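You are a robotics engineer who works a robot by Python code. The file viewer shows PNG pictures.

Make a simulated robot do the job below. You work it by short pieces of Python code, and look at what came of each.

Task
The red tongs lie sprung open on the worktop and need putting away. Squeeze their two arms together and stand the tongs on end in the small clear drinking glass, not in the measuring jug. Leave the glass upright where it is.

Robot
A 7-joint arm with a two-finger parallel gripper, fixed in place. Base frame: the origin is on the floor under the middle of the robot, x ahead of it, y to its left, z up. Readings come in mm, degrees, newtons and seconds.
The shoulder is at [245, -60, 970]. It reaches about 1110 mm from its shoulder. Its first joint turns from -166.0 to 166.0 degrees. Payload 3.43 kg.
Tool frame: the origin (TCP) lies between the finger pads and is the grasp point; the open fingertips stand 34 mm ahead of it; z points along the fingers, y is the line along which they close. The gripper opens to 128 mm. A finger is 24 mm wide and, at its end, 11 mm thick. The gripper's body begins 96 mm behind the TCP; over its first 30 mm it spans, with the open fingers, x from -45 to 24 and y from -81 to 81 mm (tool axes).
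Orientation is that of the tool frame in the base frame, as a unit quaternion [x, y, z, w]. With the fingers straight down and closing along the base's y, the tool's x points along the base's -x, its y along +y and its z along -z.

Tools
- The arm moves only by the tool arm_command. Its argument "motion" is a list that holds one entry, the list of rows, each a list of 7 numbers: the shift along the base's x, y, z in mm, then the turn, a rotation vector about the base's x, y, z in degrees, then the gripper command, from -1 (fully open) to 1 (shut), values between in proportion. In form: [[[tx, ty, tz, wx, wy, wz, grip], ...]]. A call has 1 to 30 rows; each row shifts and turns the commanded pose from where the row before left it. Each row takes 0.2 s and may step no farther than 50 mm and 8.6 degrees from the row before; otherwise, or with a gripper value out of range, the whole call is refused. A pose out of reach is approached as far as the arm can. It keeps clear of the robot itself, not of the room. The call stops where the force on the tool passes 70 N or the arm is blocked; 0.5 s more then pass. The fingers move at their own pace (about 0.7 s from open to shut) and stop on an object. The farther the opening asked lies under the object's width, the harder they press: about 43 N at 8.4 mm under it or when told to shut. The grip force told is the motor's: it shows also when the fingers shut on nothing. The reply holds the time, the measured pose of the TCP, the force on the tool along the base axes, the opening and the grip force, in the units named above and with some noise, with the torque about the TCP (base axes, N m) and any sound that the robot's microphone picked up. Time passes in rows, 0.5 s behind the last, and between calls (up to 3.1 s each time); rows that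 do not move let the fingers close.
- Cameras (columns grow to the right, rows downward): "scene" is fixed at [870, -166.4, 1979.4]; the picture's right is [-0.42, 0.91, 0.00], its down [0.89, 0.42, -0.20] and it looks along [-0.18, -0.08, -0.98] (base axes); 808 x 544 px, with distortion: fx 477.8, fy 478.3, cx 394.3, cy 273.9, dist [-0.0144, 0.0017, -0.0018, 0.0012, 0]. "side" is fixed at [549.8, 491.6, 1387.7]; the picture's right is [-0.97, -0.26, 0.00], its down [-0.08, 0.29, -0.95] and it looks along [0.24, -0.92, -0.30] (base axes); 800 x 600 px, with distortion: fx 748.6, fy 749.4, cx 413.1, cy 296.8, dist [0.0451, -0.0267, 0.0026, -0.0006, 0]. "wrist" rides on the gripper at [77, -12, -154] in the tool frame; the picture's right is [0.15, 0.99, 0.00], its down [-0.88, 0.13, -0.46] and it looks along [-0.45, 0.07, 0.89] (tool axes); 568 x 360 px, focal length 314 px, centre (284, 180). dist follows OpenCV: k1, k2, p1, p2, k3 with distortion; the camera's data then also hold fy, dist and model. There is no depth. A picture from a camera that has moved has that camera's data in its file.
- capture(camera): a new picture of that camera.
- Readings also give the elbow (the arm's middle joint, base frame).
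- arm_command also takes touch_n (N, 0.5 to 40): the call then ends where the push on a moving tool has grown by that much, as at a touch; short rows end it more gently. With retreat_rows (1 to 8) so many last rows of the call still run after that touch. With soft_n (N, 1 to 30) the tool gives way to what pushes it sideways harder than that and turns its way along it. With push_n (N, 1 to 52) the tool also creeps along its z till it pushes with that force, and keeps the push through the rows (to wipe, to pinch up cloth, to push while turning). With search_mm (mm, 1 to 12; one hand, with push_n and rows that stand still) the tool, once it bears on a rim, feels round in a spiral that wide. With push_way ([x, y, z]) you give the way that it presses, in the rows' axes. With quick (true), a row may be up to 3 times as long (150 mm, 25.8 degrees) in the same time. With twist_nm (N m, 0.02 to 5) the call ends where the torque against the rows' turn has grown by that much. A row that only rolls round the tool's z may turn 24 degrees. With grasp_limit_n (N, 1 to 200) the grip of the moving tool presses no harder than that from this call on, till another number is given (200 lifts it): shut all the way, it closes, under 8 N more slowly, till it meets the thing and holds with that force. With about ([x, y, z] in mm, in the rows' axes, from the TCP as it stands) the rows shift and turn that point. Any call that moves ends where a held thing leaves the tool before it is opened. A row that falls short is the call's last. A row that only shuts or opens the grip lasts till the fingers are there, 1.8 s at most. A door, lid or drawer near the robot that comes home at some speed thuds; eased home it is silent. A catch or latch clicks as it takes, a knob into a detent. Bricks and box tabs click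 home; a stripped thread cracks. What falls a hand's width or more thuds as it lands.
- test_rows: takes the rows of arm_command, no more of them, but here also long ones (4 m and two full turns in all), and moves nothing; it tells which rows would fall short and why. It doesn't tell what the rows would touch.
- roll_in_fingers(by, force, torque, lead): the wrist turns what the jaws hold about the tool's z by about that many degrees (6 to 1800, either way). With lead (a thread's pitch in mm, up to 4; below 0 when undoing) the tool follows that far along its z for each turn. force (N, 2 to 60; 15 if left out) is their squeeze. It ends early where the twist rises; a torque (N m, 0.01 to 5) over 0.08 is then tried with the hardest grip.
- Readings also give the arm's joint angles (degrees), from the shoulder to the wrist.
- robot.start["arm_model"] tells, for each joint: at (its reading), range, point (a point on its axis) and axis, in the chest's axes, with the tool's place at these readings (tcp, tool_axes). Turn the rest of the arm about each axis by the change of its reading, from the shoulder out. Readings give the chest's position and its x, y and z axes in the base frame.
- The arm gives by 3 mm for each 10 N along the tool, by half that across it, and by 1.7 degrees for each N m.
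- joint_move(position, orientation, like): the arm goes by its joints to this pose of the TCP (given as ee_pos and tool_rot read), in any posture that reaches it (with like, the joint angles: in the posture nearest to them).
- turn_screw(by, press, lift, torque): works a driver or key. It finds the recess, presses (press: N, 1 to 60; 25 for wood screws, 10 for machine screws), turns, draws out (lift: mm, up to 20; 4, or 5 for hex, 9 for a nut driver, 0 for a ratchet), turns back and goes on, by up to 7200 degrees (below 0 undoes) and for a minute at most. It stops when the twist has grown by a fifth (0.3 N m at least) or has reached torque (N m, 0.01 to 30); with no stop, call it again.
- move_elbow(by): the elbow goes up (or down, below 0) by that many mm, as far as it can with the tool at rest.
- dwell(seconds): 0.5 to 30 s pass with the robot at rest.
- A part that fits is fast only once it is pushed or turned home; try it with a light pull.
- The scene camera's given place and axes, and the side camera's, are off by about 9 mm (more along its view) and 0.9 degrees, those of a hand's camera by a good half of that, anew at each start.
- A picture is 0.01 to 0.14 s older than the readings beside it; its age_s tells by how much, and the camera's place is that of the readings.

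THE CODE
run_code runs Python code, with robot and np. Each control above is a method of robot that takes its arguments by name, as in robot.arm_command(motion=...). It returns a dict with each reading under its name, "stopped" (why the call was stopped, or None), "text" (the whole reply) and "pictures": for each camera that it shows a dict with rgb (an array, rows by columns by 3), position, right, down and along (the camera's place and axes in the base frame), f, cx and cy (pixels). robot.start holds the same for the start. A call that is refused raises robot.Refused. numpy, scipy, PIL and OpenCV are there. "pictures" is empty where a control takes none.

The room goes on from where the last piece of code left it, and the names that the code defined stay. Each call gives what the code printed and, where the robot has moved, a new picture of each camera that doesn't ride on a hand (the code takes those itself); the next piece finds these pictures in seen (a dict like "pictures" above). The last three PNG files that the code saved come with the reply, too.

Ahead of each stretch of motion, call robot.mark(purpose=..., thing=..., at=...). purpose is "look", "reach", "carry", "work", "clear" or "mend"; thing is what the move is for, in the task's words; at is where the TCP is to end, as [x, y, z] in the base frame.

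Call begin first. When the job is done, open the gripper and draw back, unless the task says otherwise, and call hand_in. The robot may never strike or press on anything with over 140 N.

Request:
begin()

```text
The code runs in /workdir/runs/start0.
clock: 0.0
ee_pos: [531.2, -93.2, 1254.5]
tool_rot: [0.0, 1.0, 0.0, 0.0]
ft_force: [0.5, 0.2, 0.5]
wrist_torque: [0.01, 0.0, -0.01]
finger_gap: 128.1
grip_force: 0.1
joint angles: [6.4, -21.2, -0.4, 102.5, -0.4, 98.0, -6.4]
elbow: [118.4, -46.4, 1410.8]
chest position: [258.5, 0.5, 966.3]
chest axes: [[0.9999, -0.0003, -0.0136], [0.0003, 1.0, 0.0], [0.0136, 0.0, 0.9999]]
at 0 s; pictures: scene, side
```

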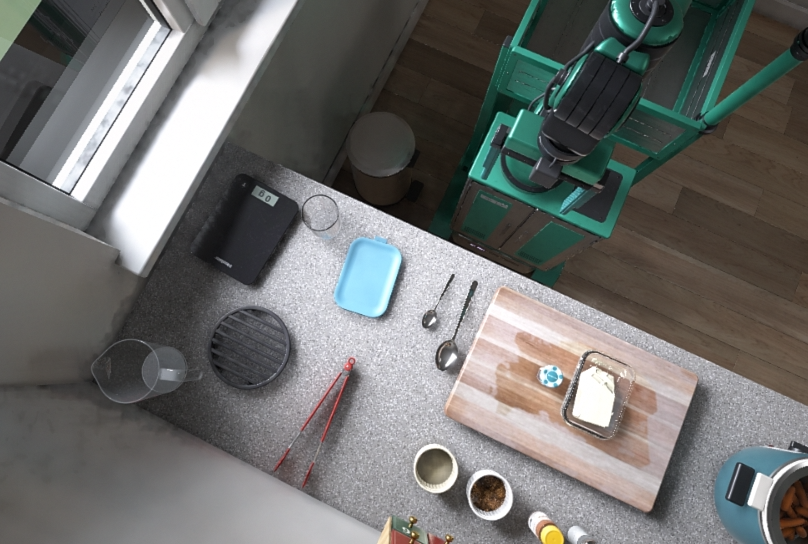

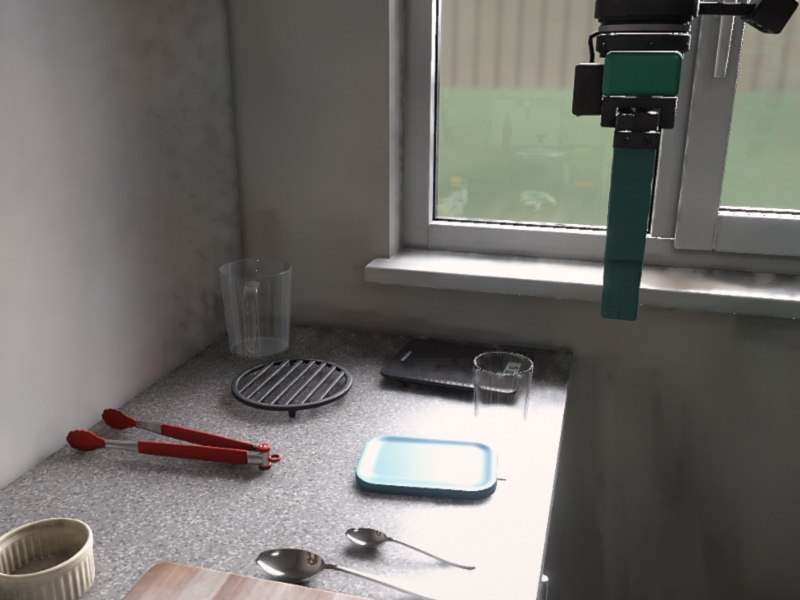

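```python
import cv2, json
from PIL import Image
s=robot.start
print({k:v for k,v in s.items() if k not in('pictures',)})
for n,p in s['pictures'].items():
    print(n,{k:v for k,v in p.items() if k!='rgb'},p['rgb'].shape)
def crop(p,box,sc,name,gamma=1.0):
    im=p['rgb'] if isinstance(p,dict) else p
    x0,y0,x1,y1=box
    c=im[y0:y1,x0:x1]
    if gamma!=1: c=(255*(c/255.)**gamma).astype(np.uint8)
    c=cv2.resize(c,None,fx=sc,fy=sc,interpolation=cv2.INTER_CUBIC)
    Image.fromarray(c).save(name)
P=s['pictures']
crop(P['scene'],(250,340,390,500),6,'a.png')
crop(P['side'],(50,380,310,500),5,'b.png')
w=robot.capture(camera='wrist')
print(w['text'])
Image.fromarray(w['pictures']['wrist']['rgb']).save('c.png')
```

```text
{'stopped': None, 'text': 'clock: 0.0\nee_pos: [531.2, -93.2, 1254.5]\ntool_rot: [0.0, 1.0, 0.0, 0.0]\nft_force: [0.5, 0.2, 0.5]\nwrist_torque: [0.01, 0.0, -0.01]\nfinger_gap: 128.1\ngrip_force: 0.1\njoint angles: [6.4, -21.2, -0.4, 102.5, -0.4, 98.0, -6.4]\nelbow: [118.4, -46.4, 1410.8]\nchest position: [258.5, 0.5, 966.3]\nchest axes: [[0.9999, -0.0003, -0.0136], [0.0003, 1.0, 0.0], [0.0136, 0.0, 0.9999]]', 'clock': 0.0, 'ee_pos': [531.2, -93.2, 1254.5], 'tool_rot': [0.0, 1.0, 0.0, 0.0], 'ft_force': [0.5, 0.2, 0.5], 'wrist_torque': [0.01, 0.0, -0.01], 'finger_gap': 128.1, 'grip_force': 0.1, 'joint angles': [6.4, -21.2, -0.4, 102.5, -0.4, 98.0, -6.4], 'elbow': [118.4, -46.4, 1410.8], 'chest position': [258.5, 0.5, 966.3], 'chest axes': [[0.9999, -0.0003, -0.0136], [0.0003, 1.0, 0.0], [0.0136, 0.0, 0.9999]], 'arm_model': {'at': [6.41, -21.21, -0.44, 102.5, -0.44, 97.99, -6.38], 'range': [[-164.0, 164.0], [-84.0, 118.0], [-147.0, 147.0], [2.0, 147.0], [-84.0, 84.0], [-115.0, 115.0], [-172.0, 172.0]], 'point': [[-11.2, -60.0, -146.5], [-13.3, -60.0, 3.5],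 [-64.2, -54.5, 130.3], [-144.8, -46.2, 441.6], [159.8, -83.0, 534.9], [244.3, -92.5, 549.1], [246.1, -92.5, 479.1]], 'axis': [[0.0136, 0.0, -0.9999], [0.1116, 0.9938, 0.0015], [-0.3722, 0.0404, 0.9273], [0.1186, 0.9929, 0.0044], [0.1642, -0.0153, -0.9863], [0.1112, 0.9938, 0.0031], [0.0264, 0.0002, -0.9997]], 'slides': [False, False, False, False, False, False, False], 'tcp': [250.9, -92.5, 298.2], 'tool_axes': [[-0.9997, 0.0, -0.0264], [0.0, 1.0, 0.0002], [0.0264, 0.0002, -0.9997]]}}
scene {'position': array([ 870. , -166.4, 1979.4]), 'right': array([-0.4246,  0.9054,  0.    ]), 'down': array([ 0.8879,  0.4164, -0.1957]), 'along': array([-0.1772, -0.0831, -0.9807]), 'f': 477.8, 'cx': 394.3, 'cy': 273.9, 'fy': 478.3, 'dist': array([-0.0144,  0.0017, -0.0018,  0.0012,  0.    ]), 'model': 'radial', 'age_s': 0.116} (544, 808, 3)
wrist {'position': array([ 454.4, -103.8, 1407.4]), 'right': array([-1.464e-01,  9.893e-01,  9.000e-04]), 'down': array([0.8816, 0.13  , 0.4537]), 'along': array([ 0.4487,  0.0673, -0.8912]), 'f': 313.7, 'cx': 284.0, 'cy': 180.0, 'age_s': 0.04} (360, 568, 3)
side {'position': array([ 549.8,  491.6, 1387.7]), 'right': array([-0.9669, -0.255 ,  0.    ]), 'down': array([-0.0764,  0.2897, -0.954 ]), 'along': array([ 0.2433, -0.9225, -0.2997]), 'f': 748.6, 'cx': 413.1, 'cy': 296.8, 'fy': 749.4, 'dist': array([ 0.0451, -0.0267,  0.0026, -0.0006,  0.    ]), 'model': 'radial', 'age_s': 0.081} (600, 800, 3)
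taken
at 0 s; pictures: a.png, b.png, c.png
```

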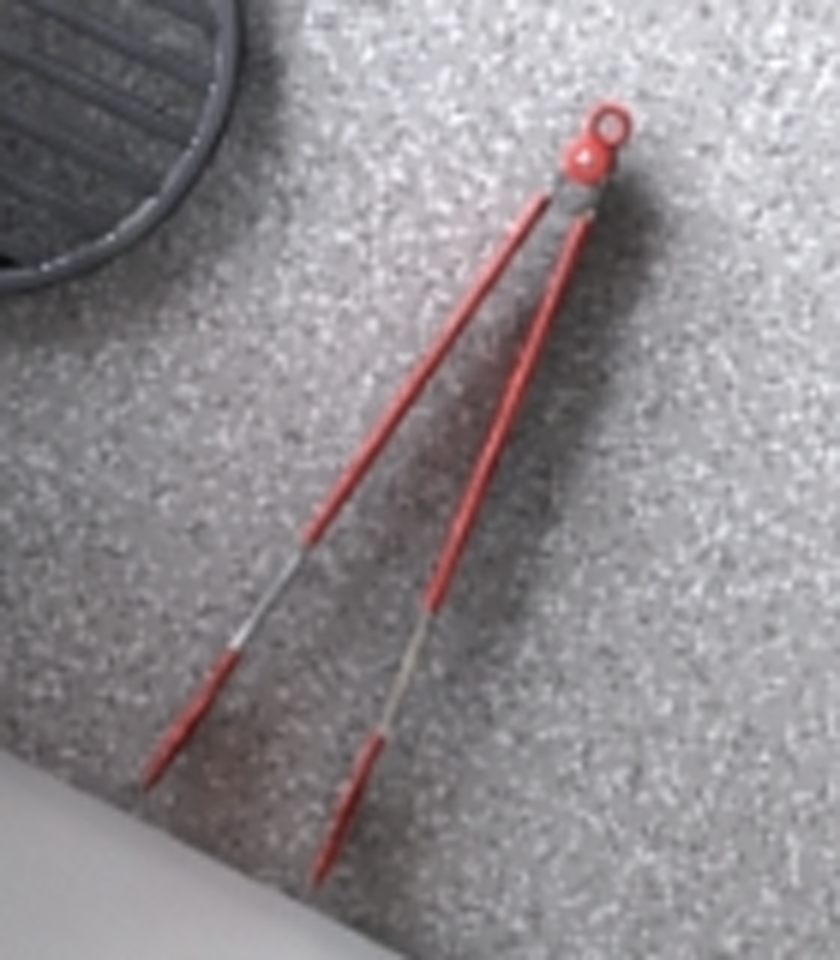

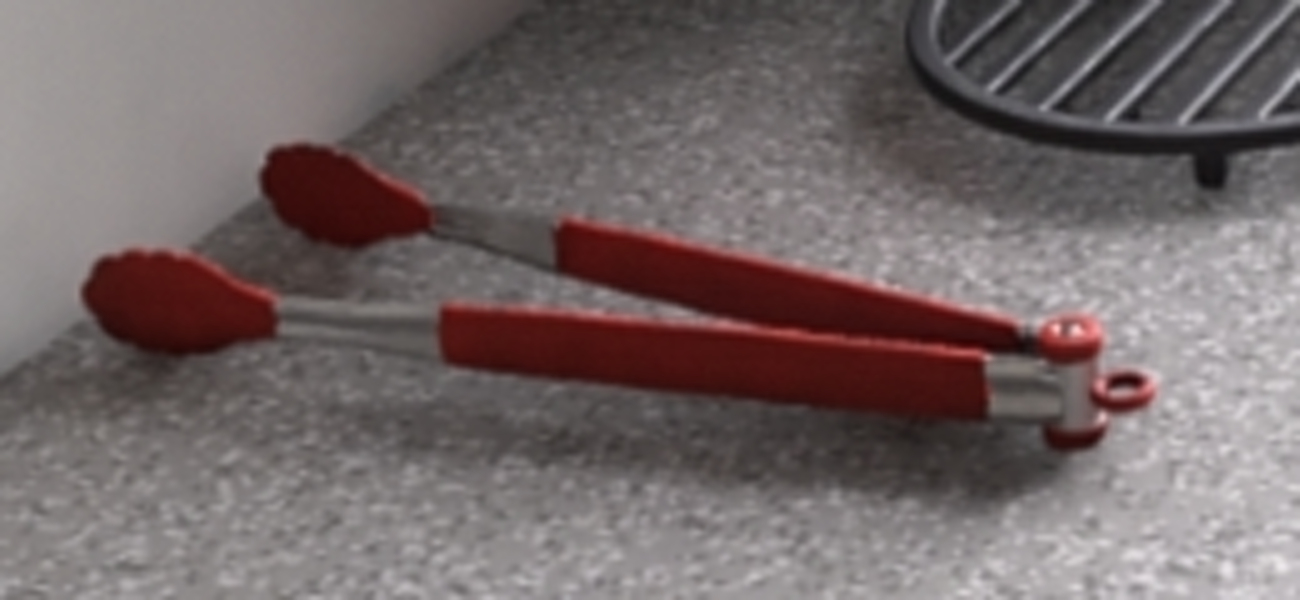

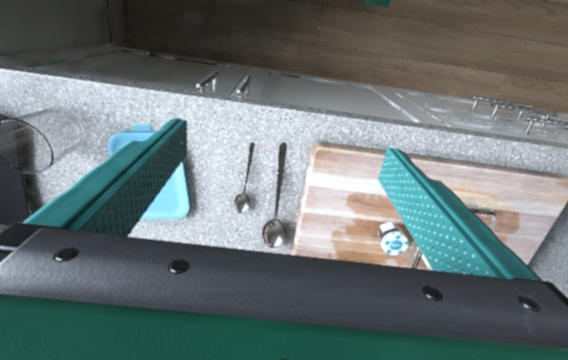

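```python
def ray(p,uv):
    K=np.array([[p['f'],0,p['cx']],[0,p.get('fy',p['f']),p['cy']],[0,0,1]],float)
    d=np.array(p.get('dist',np.zeros(5)),float)
    x,y=cv2.undistortPoints(np.array([[uv]],float),K,d)[0,0]
    v=x*np.array(p['right'])+y*np.array(p['down'])+np.array(p['along'])
    return np.array(p['position'],float),v/np.linalg.norm(v)
def proj(p,X):
    X=np.atleast_2d(np.array(X,float))
    R=np.array([p['right'],p['down'],p['along']],float)
    Xc=(X-np.array(p['position']))@R.T
    K=np.array([[p['f'],0,p['cx']],[0,p.get('fy',p['f']),p['cy']],[0,0,1]],float)
    d=np.array(p.get('dist',np.zeros(5)),float)
    return cv2.projectPoints(Xc,np.zeros(3),np.zeros(3),K,d)[0][:,0]
def tri(*obs):
    A=np.zeros((3,3));b=np.zeros(3)
    rs=[ray(p,uv) for p,uv in obs]
    for o,v in rs:
        M=np.eye(3)-np.outer(v,v);A+=M;b+=M@o
    X=np.linalg.solve(A,b)
    return X,[np.linalg.norm(np.cross(X-o,v)) for o,v in rs]
def onz(p,uv,z):
    o,v=ray(p,uv);return o+v*(z-o[2])/v[2]
np.set_printoptions(precision=1,suppress=True)
sc=lambda x,y:(250+(x+.5)/6-.5,340+(y+.5)/6-.5)
sd=lambda x,y:(50+(x+.5)/5-.5,380+(y+.5)/5-.5)
pts={'hingetop':((587,158),(1070,326)),'ring':((610,124),(1124,387)),
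'tipfar':((146,789),(262,180)),'tipnear':((318,886),(84,292)),
'neckfar':((235,650),(432,218)),'necknear':((381,735),(276,315)),
'gripfar_end_top':((307,545),(558,220)),'gripnear_end_top':((431,611),(441,306)),
'gripnear_start_top':((584,222),(985,352)),'gripfar_start_top':((546,198),(1020,324))}
for k,(a,b) in pts.items():
    print(k,*tri((P['scene'],sc(*a)),(P['side'],sd(*b))))
crop(P['scene'],(285,180,365,260),11,'a.png')
crop(P['side'],(450,335,560,445),9,'b.png')
crop(P['wrist'],(0,90,130,200),8,'c.png')
```

```text
hingetop [ 918.5 -253.1  946.6] [np.float64(13.834628808554479), np.float64(13.83462880855446)]
ring [ 904.7 -252.3  932.7] [np.float64(13.884402441652572), np.float64(13.884402441652803)]
tipfar [1176.2 -297.3  931.2] [np.float64(13.131375359395287), np.float64(13.131375359395316)]
tipnear [1177.6 -229.   933. ] [np.float64(12.337686754103498), np.float64(12.337686754103968)]
neckfar [1121.8 -291.3  929.8] [np.float64(12.372759115898365), np.float64(12.372759115898544)]
necknear [1124.6 -231.9  932.2] [np.float64(12.531542461608609), np.float64(12.531542461608545)]
gripfar_end_top [1078.3 -283.6  938.7] [np.float64(12.723308812221246), np.float64(12.723308812221058)]
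gripnear_end_top [1079.1 -234.3  939.5] [np.float64(12.583731954926462), np.float64(12.583731954926384)]
gripnear_start_top [ 938.2 -245.1  940.9] [np.float64(12.846503161876175), np.float64(12.846503161876115)]
gripfar_start_top [ 936.7 -261.   940.3] [np.float64(13.067659724100457), np.float64(13.067659724100409)]
at 0 s; pictures: a.png, b.png, c.png
```

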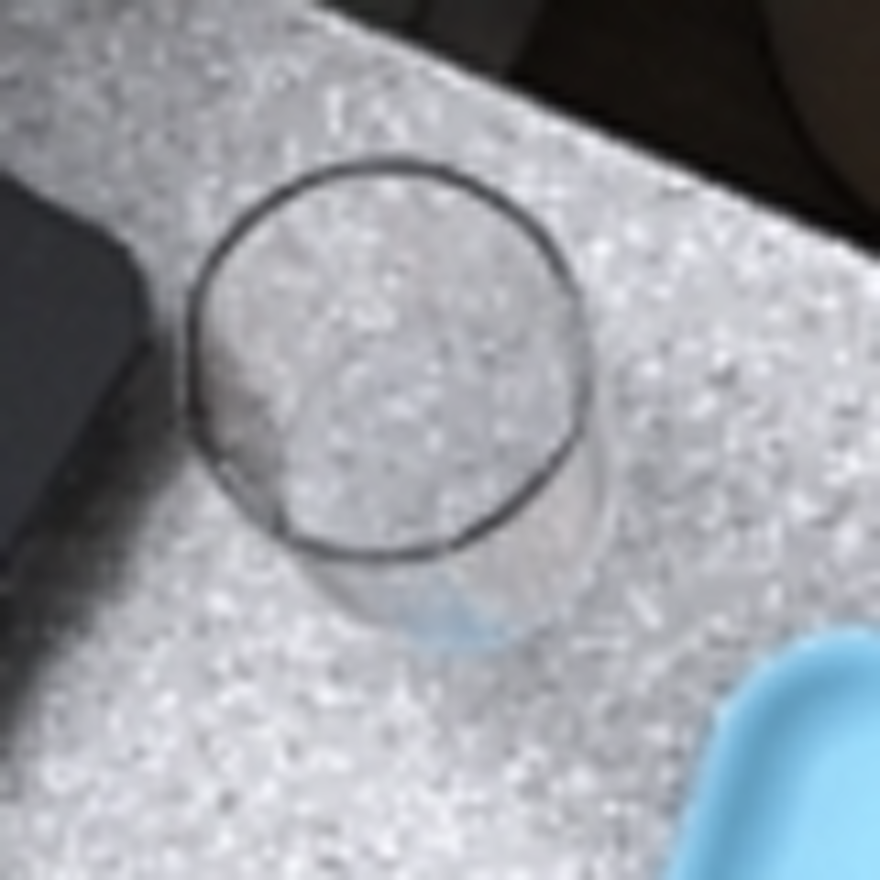

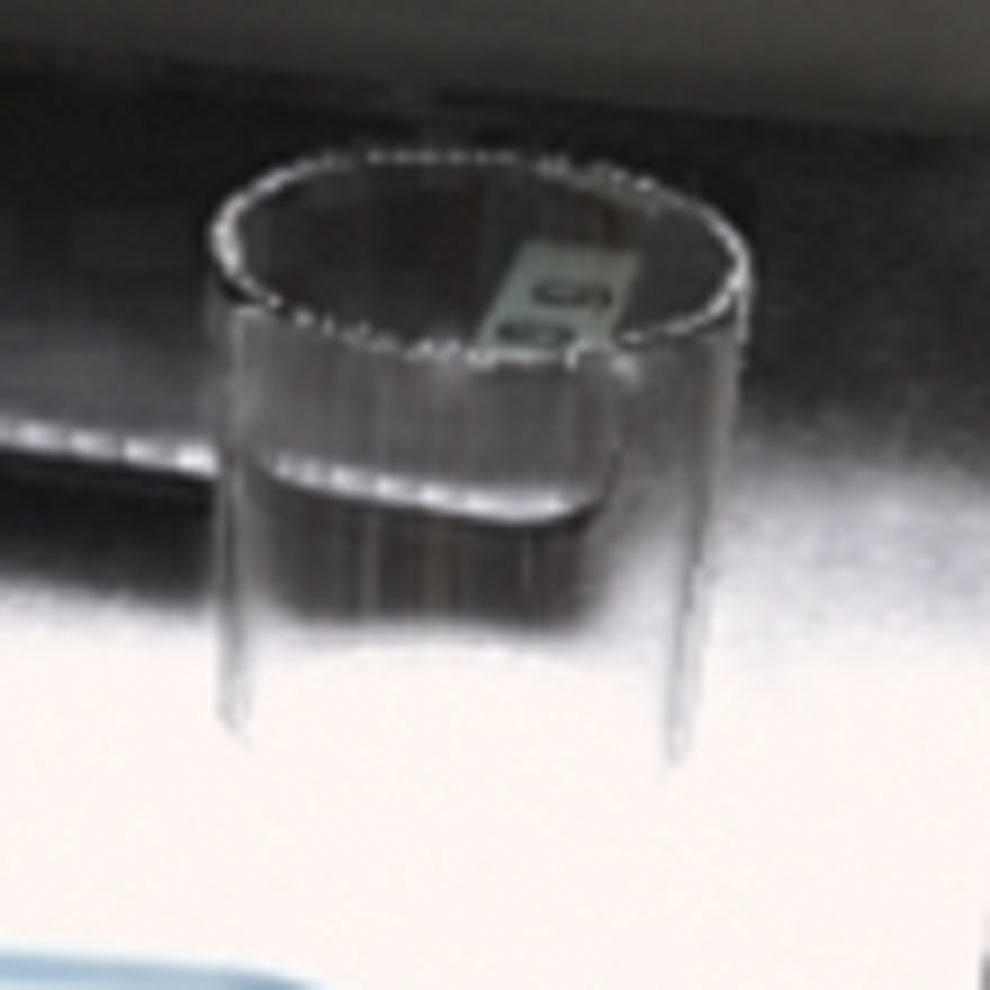

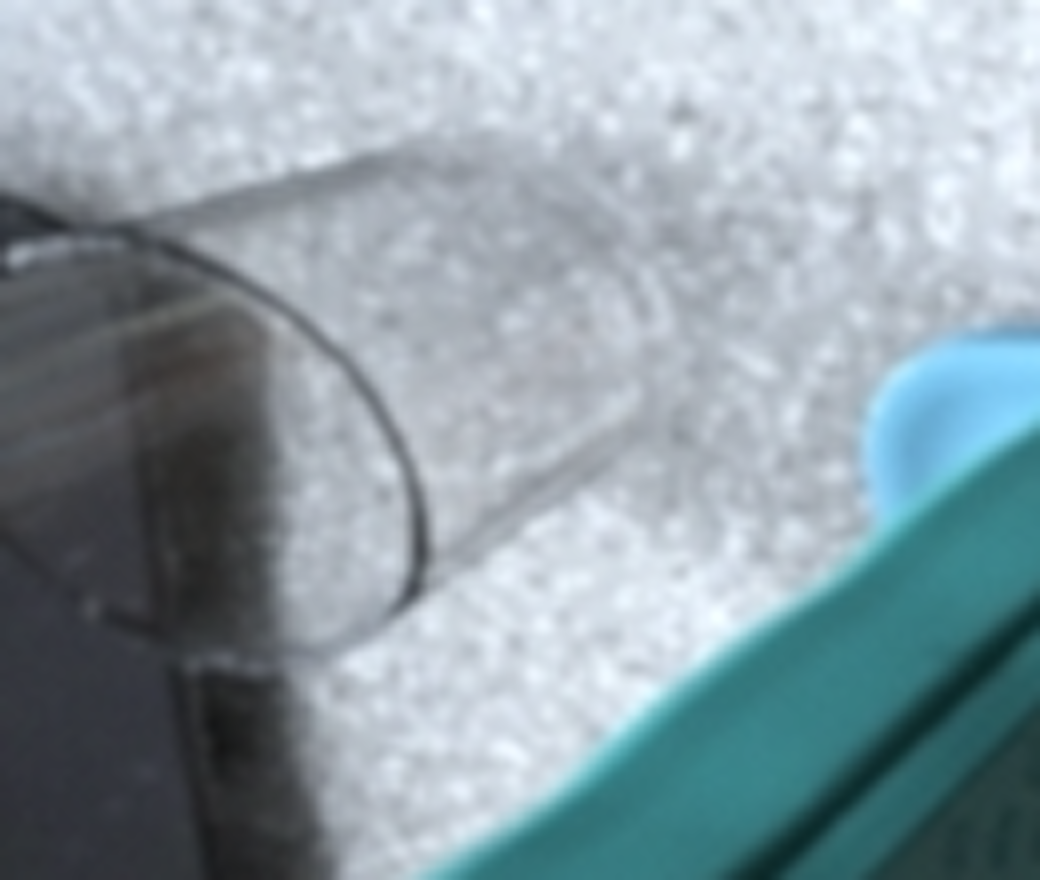

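```python
def avg(cam,n=6):
    ps=[robot.capture(camera=cam)['pictures'][cam] for i in range(n)]
    p=dict(ps[-1]);p['rgb']=np.mean([q['rgb'].astype(float) for q in ps],0).round().astype(np.uint8)
    for k in('position','right','down','along'): p[k]=np.mean([q[k] for q in ps],0)
    return p
A0={c:avg(c) for c in('scene','side','wrist')}
crop(A0['scene'],(470,100,630,230),7,'a.png',0.7)
crop(A0['side'],(560,0,720,340),3,'b.png',0.6)
crop(A0['wrist'],(0,0,568,360),3,'c.png')
print(robot.capture(camera='side')['text'])
```

```text
taken
at 0 s; pictures: a.png, b.png, c.png
```

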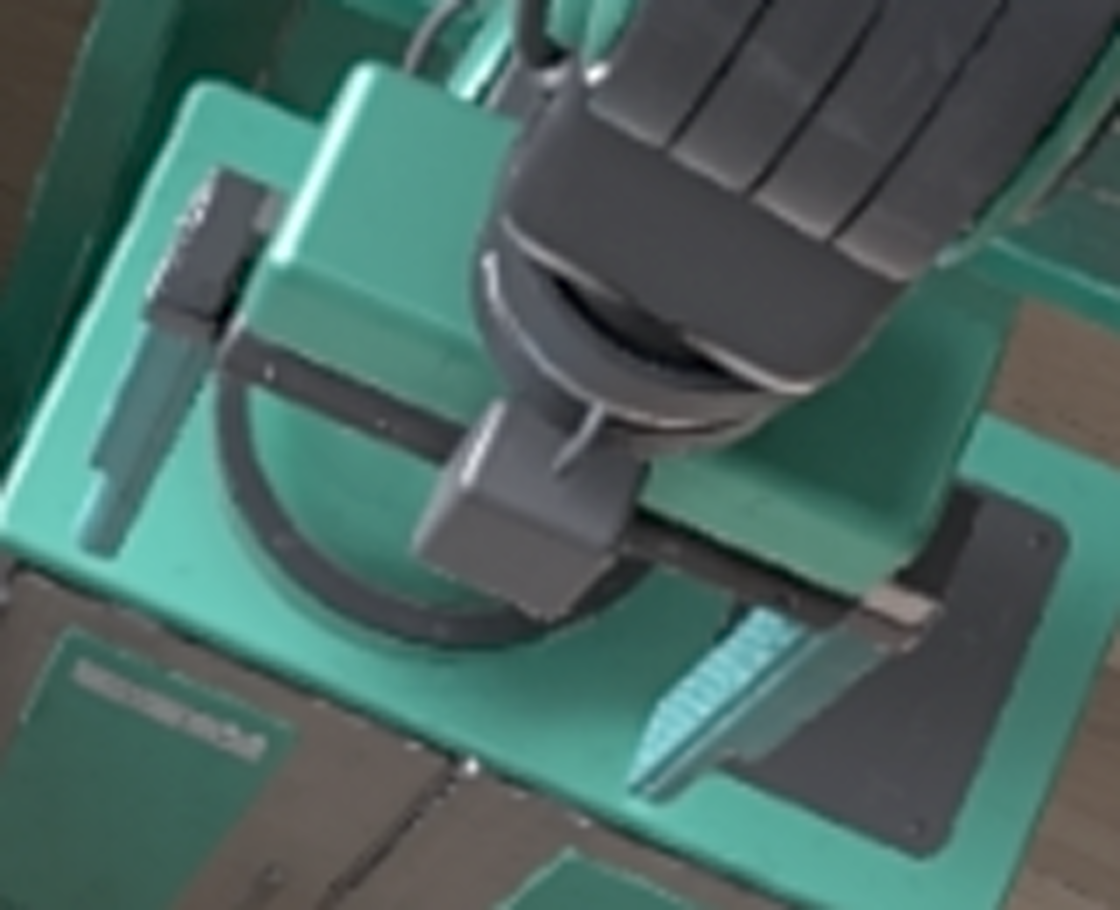

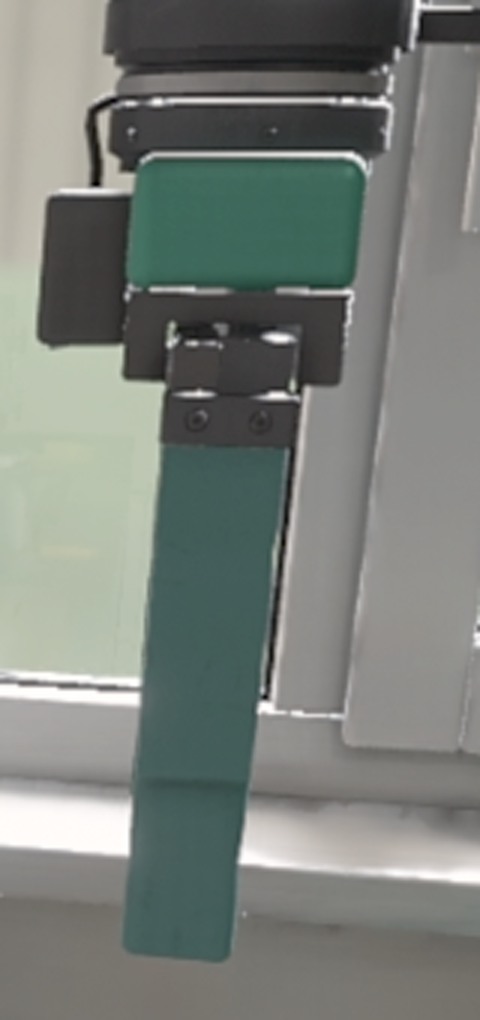

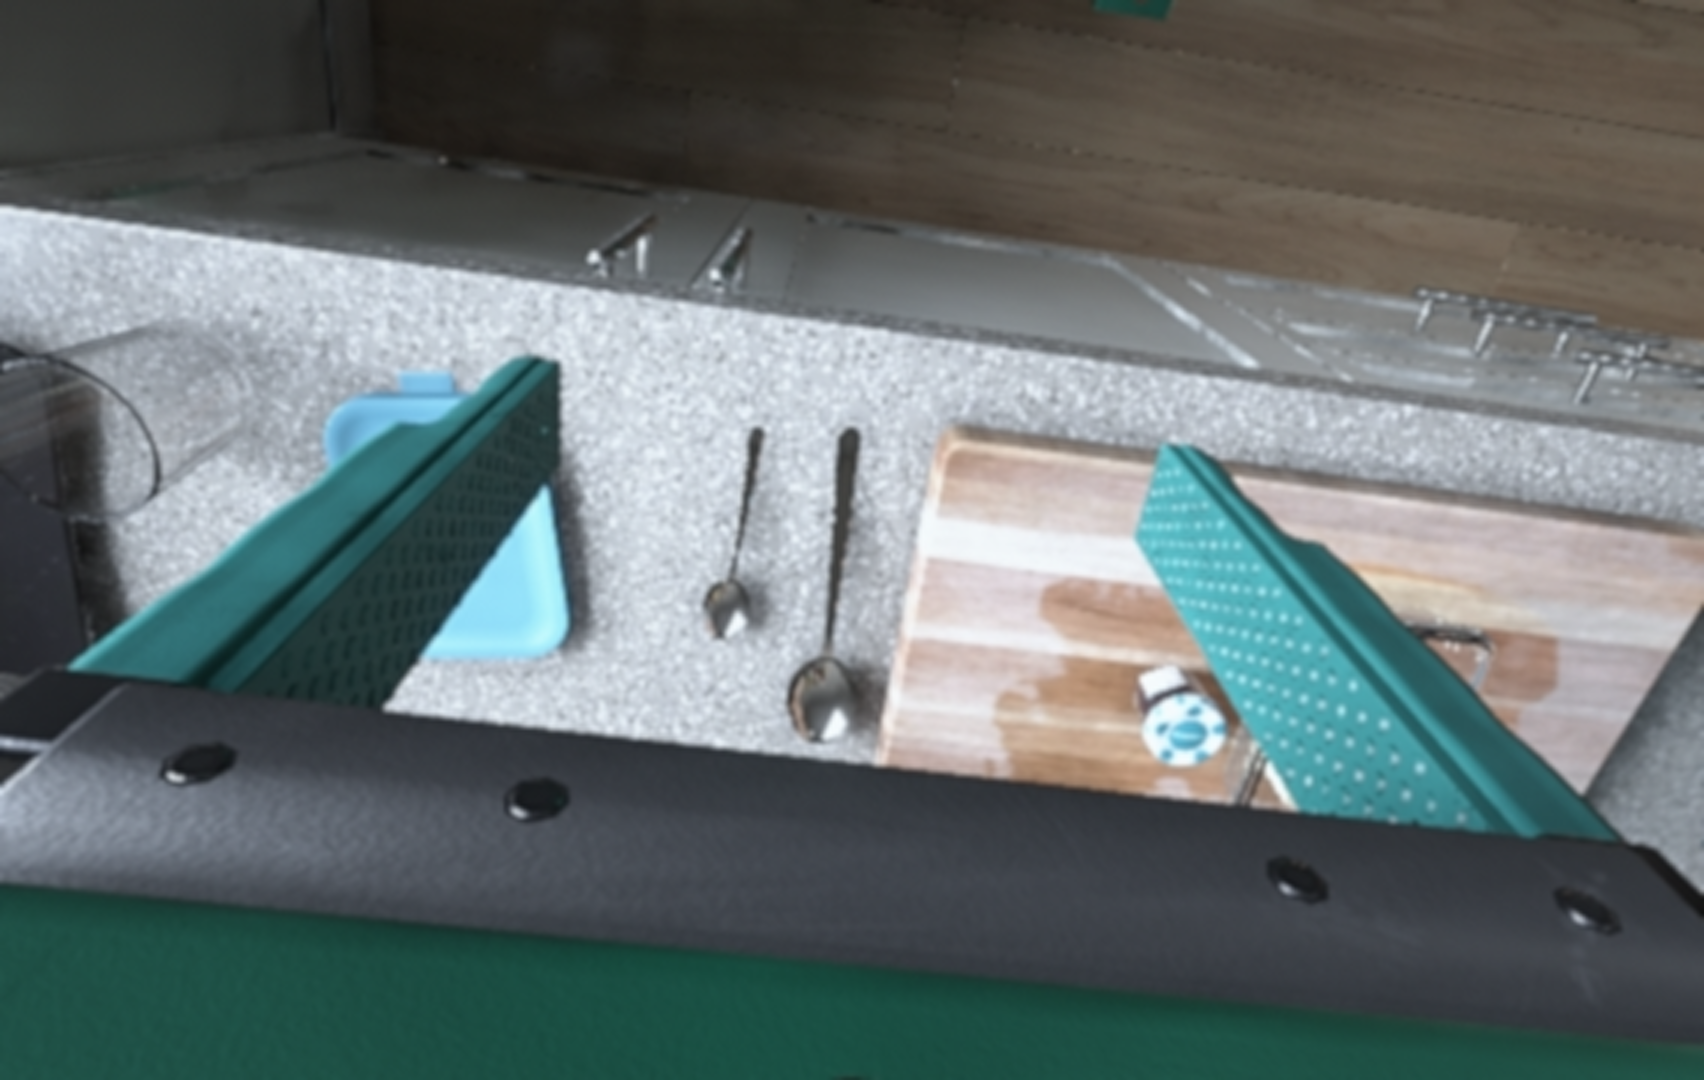

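```python
crop(A0['scene'],(320,220,580,430),6,'a.png')
crop(A0['side'],(100,400,600,600),3,'b.png',1.3)
crop(A0['scene'],(70,120,340,420),4,'c.png',0.7)
```

```text
at 0 s; pictures: a.png, b.png, c.png
```

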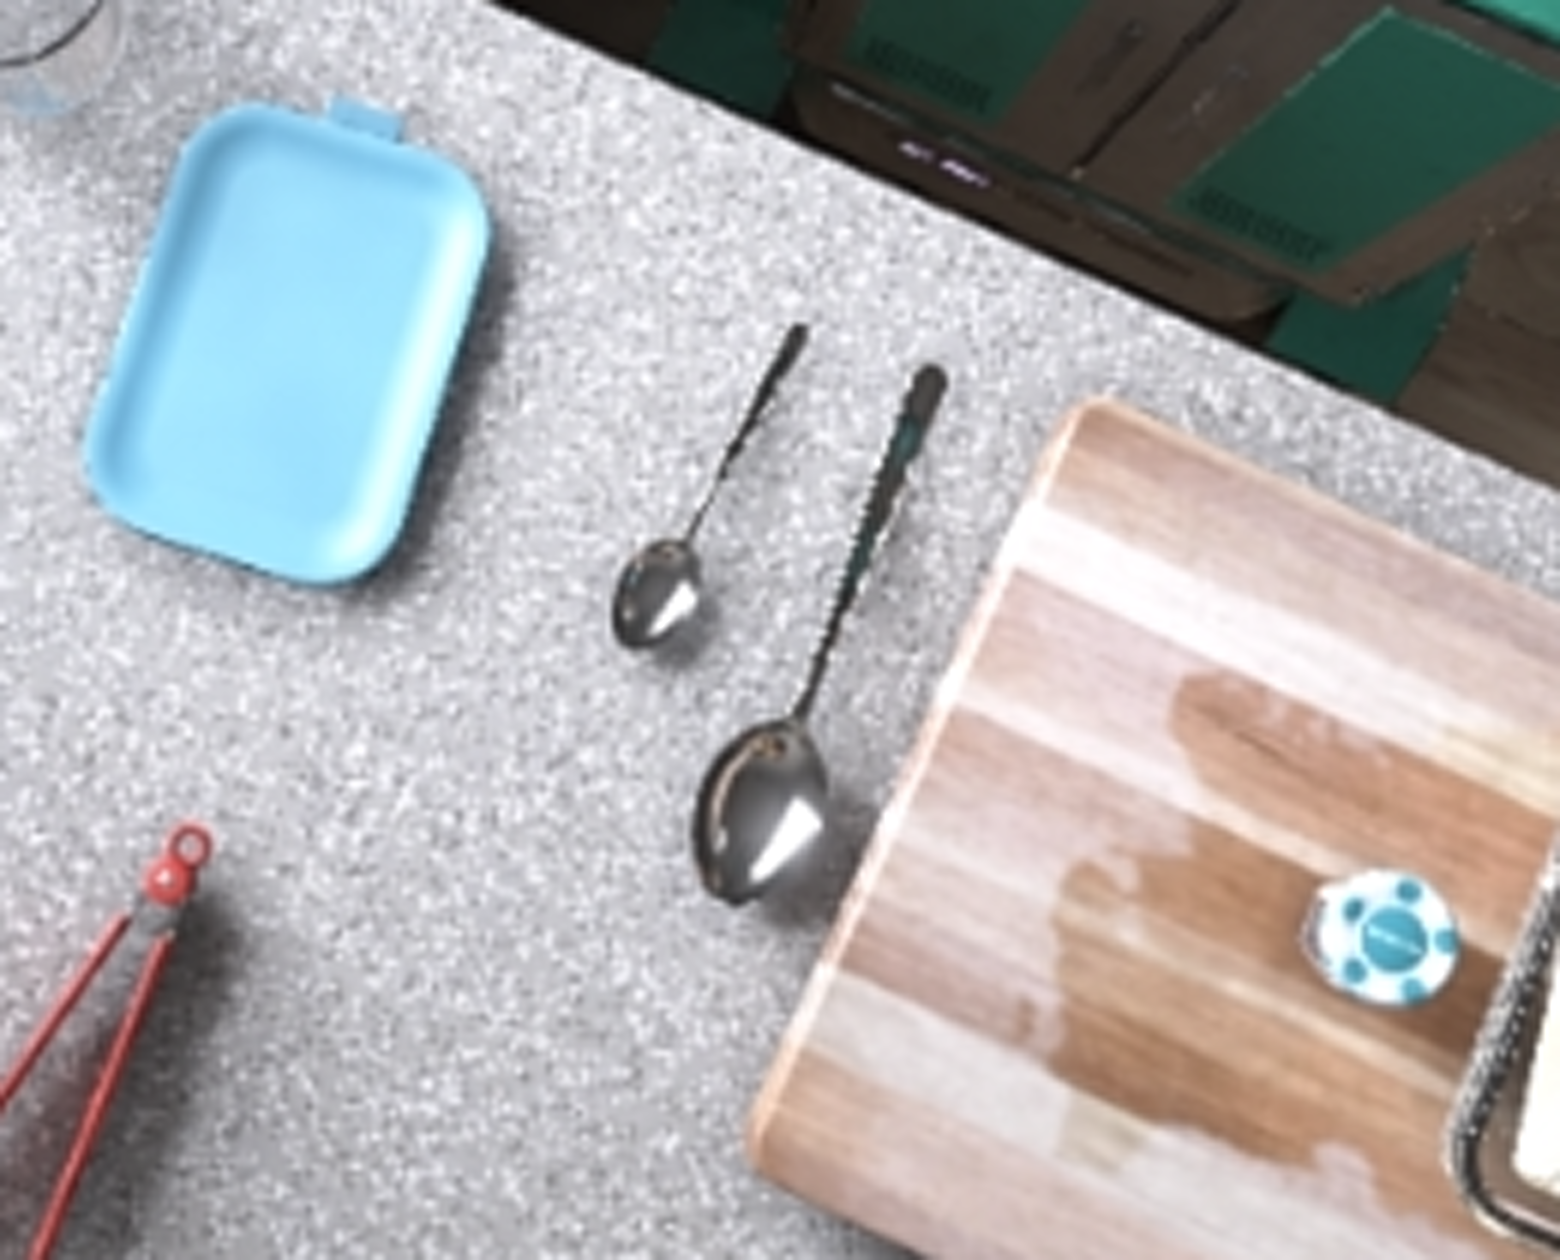

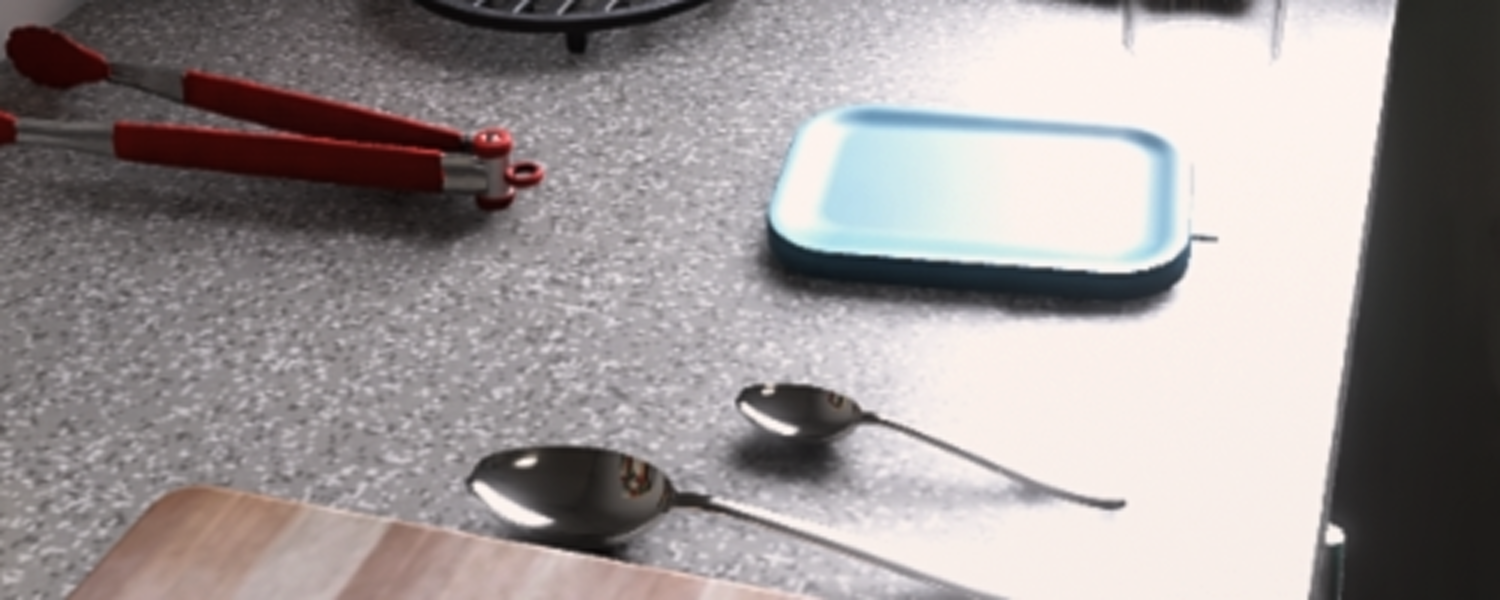

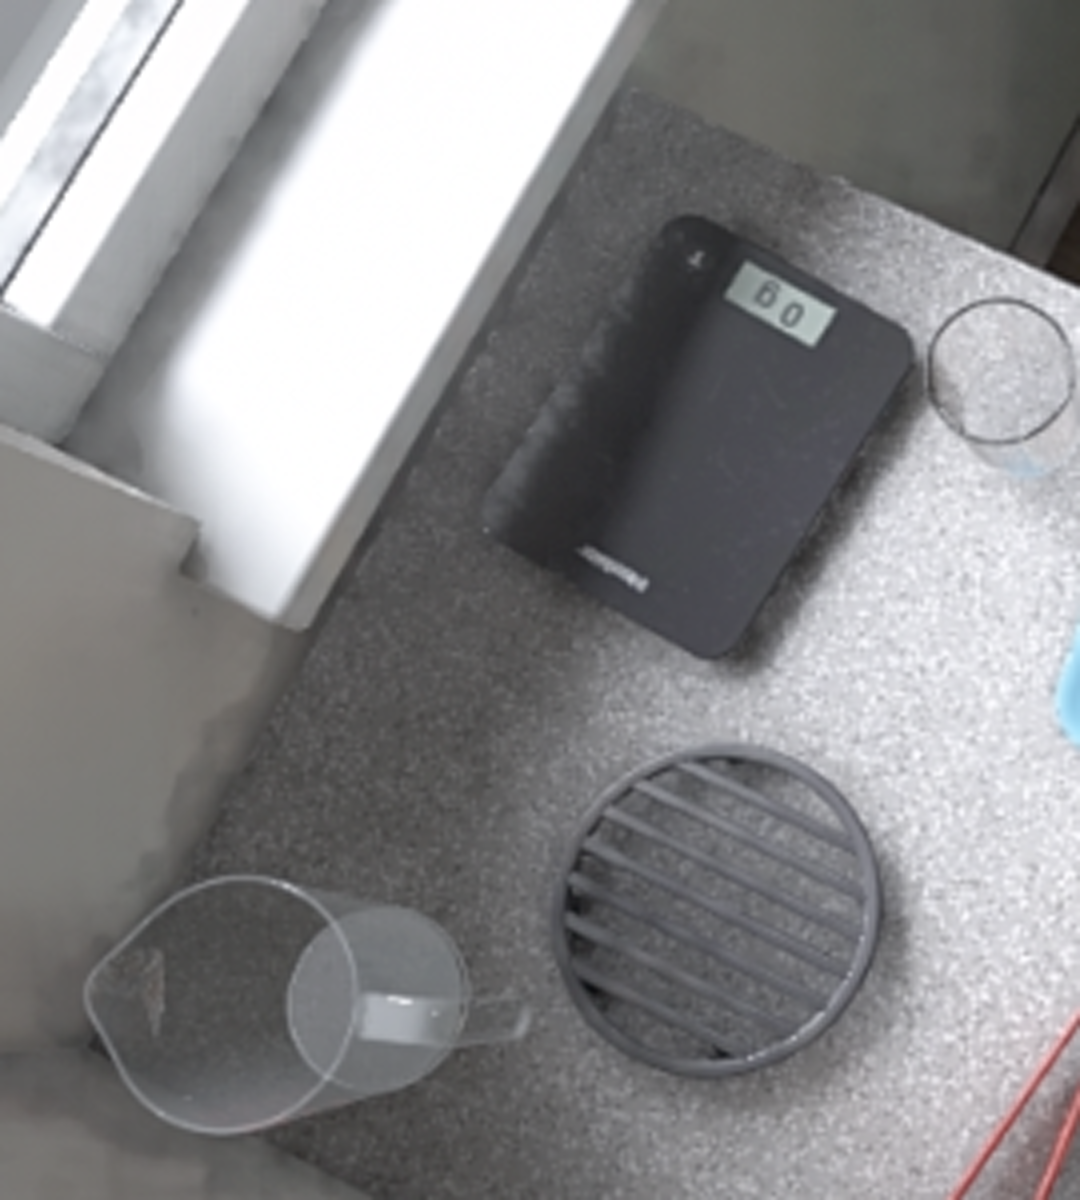

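```python
crop(A0['side'],(200,230,600,430),4,'a.png',0.6)
crop(A0['scene'],(500,260,808,544),4,'b.png')
for n in A0: print(n,proj(A0[n],[[531.2+a,-93.2+b,1220.5] for a in(12,-12) for b in(-75,-64,64,75)]))
```

```text
scene [[476.  188.9]
 [482.  191.6]
 [553.2 222.7]
 [559.4 225.4]
 [481.6 176.7]
 [487.6 179.4]
 [558.5 210.2]
 [564.6 212.8]]
side [[612.5 261.4]
 [612.4 264.5]
 [610.6 309.9]
 [610.4 314.8]
 [641.2 263.2]
 [641.5 266.4]
 [646.3 312.8]
 [646.9 317.8]]
wrist [[164.7 156.9]
 [181.9 159.2]
 [374.  184.7]
 [389.7 186.8]
 [163.7 120.9]
 [181.9 123.5]
 [384.3 151.9]
 [400.9 154.2]]
at 0 s; pictures: a.png, b.png
```

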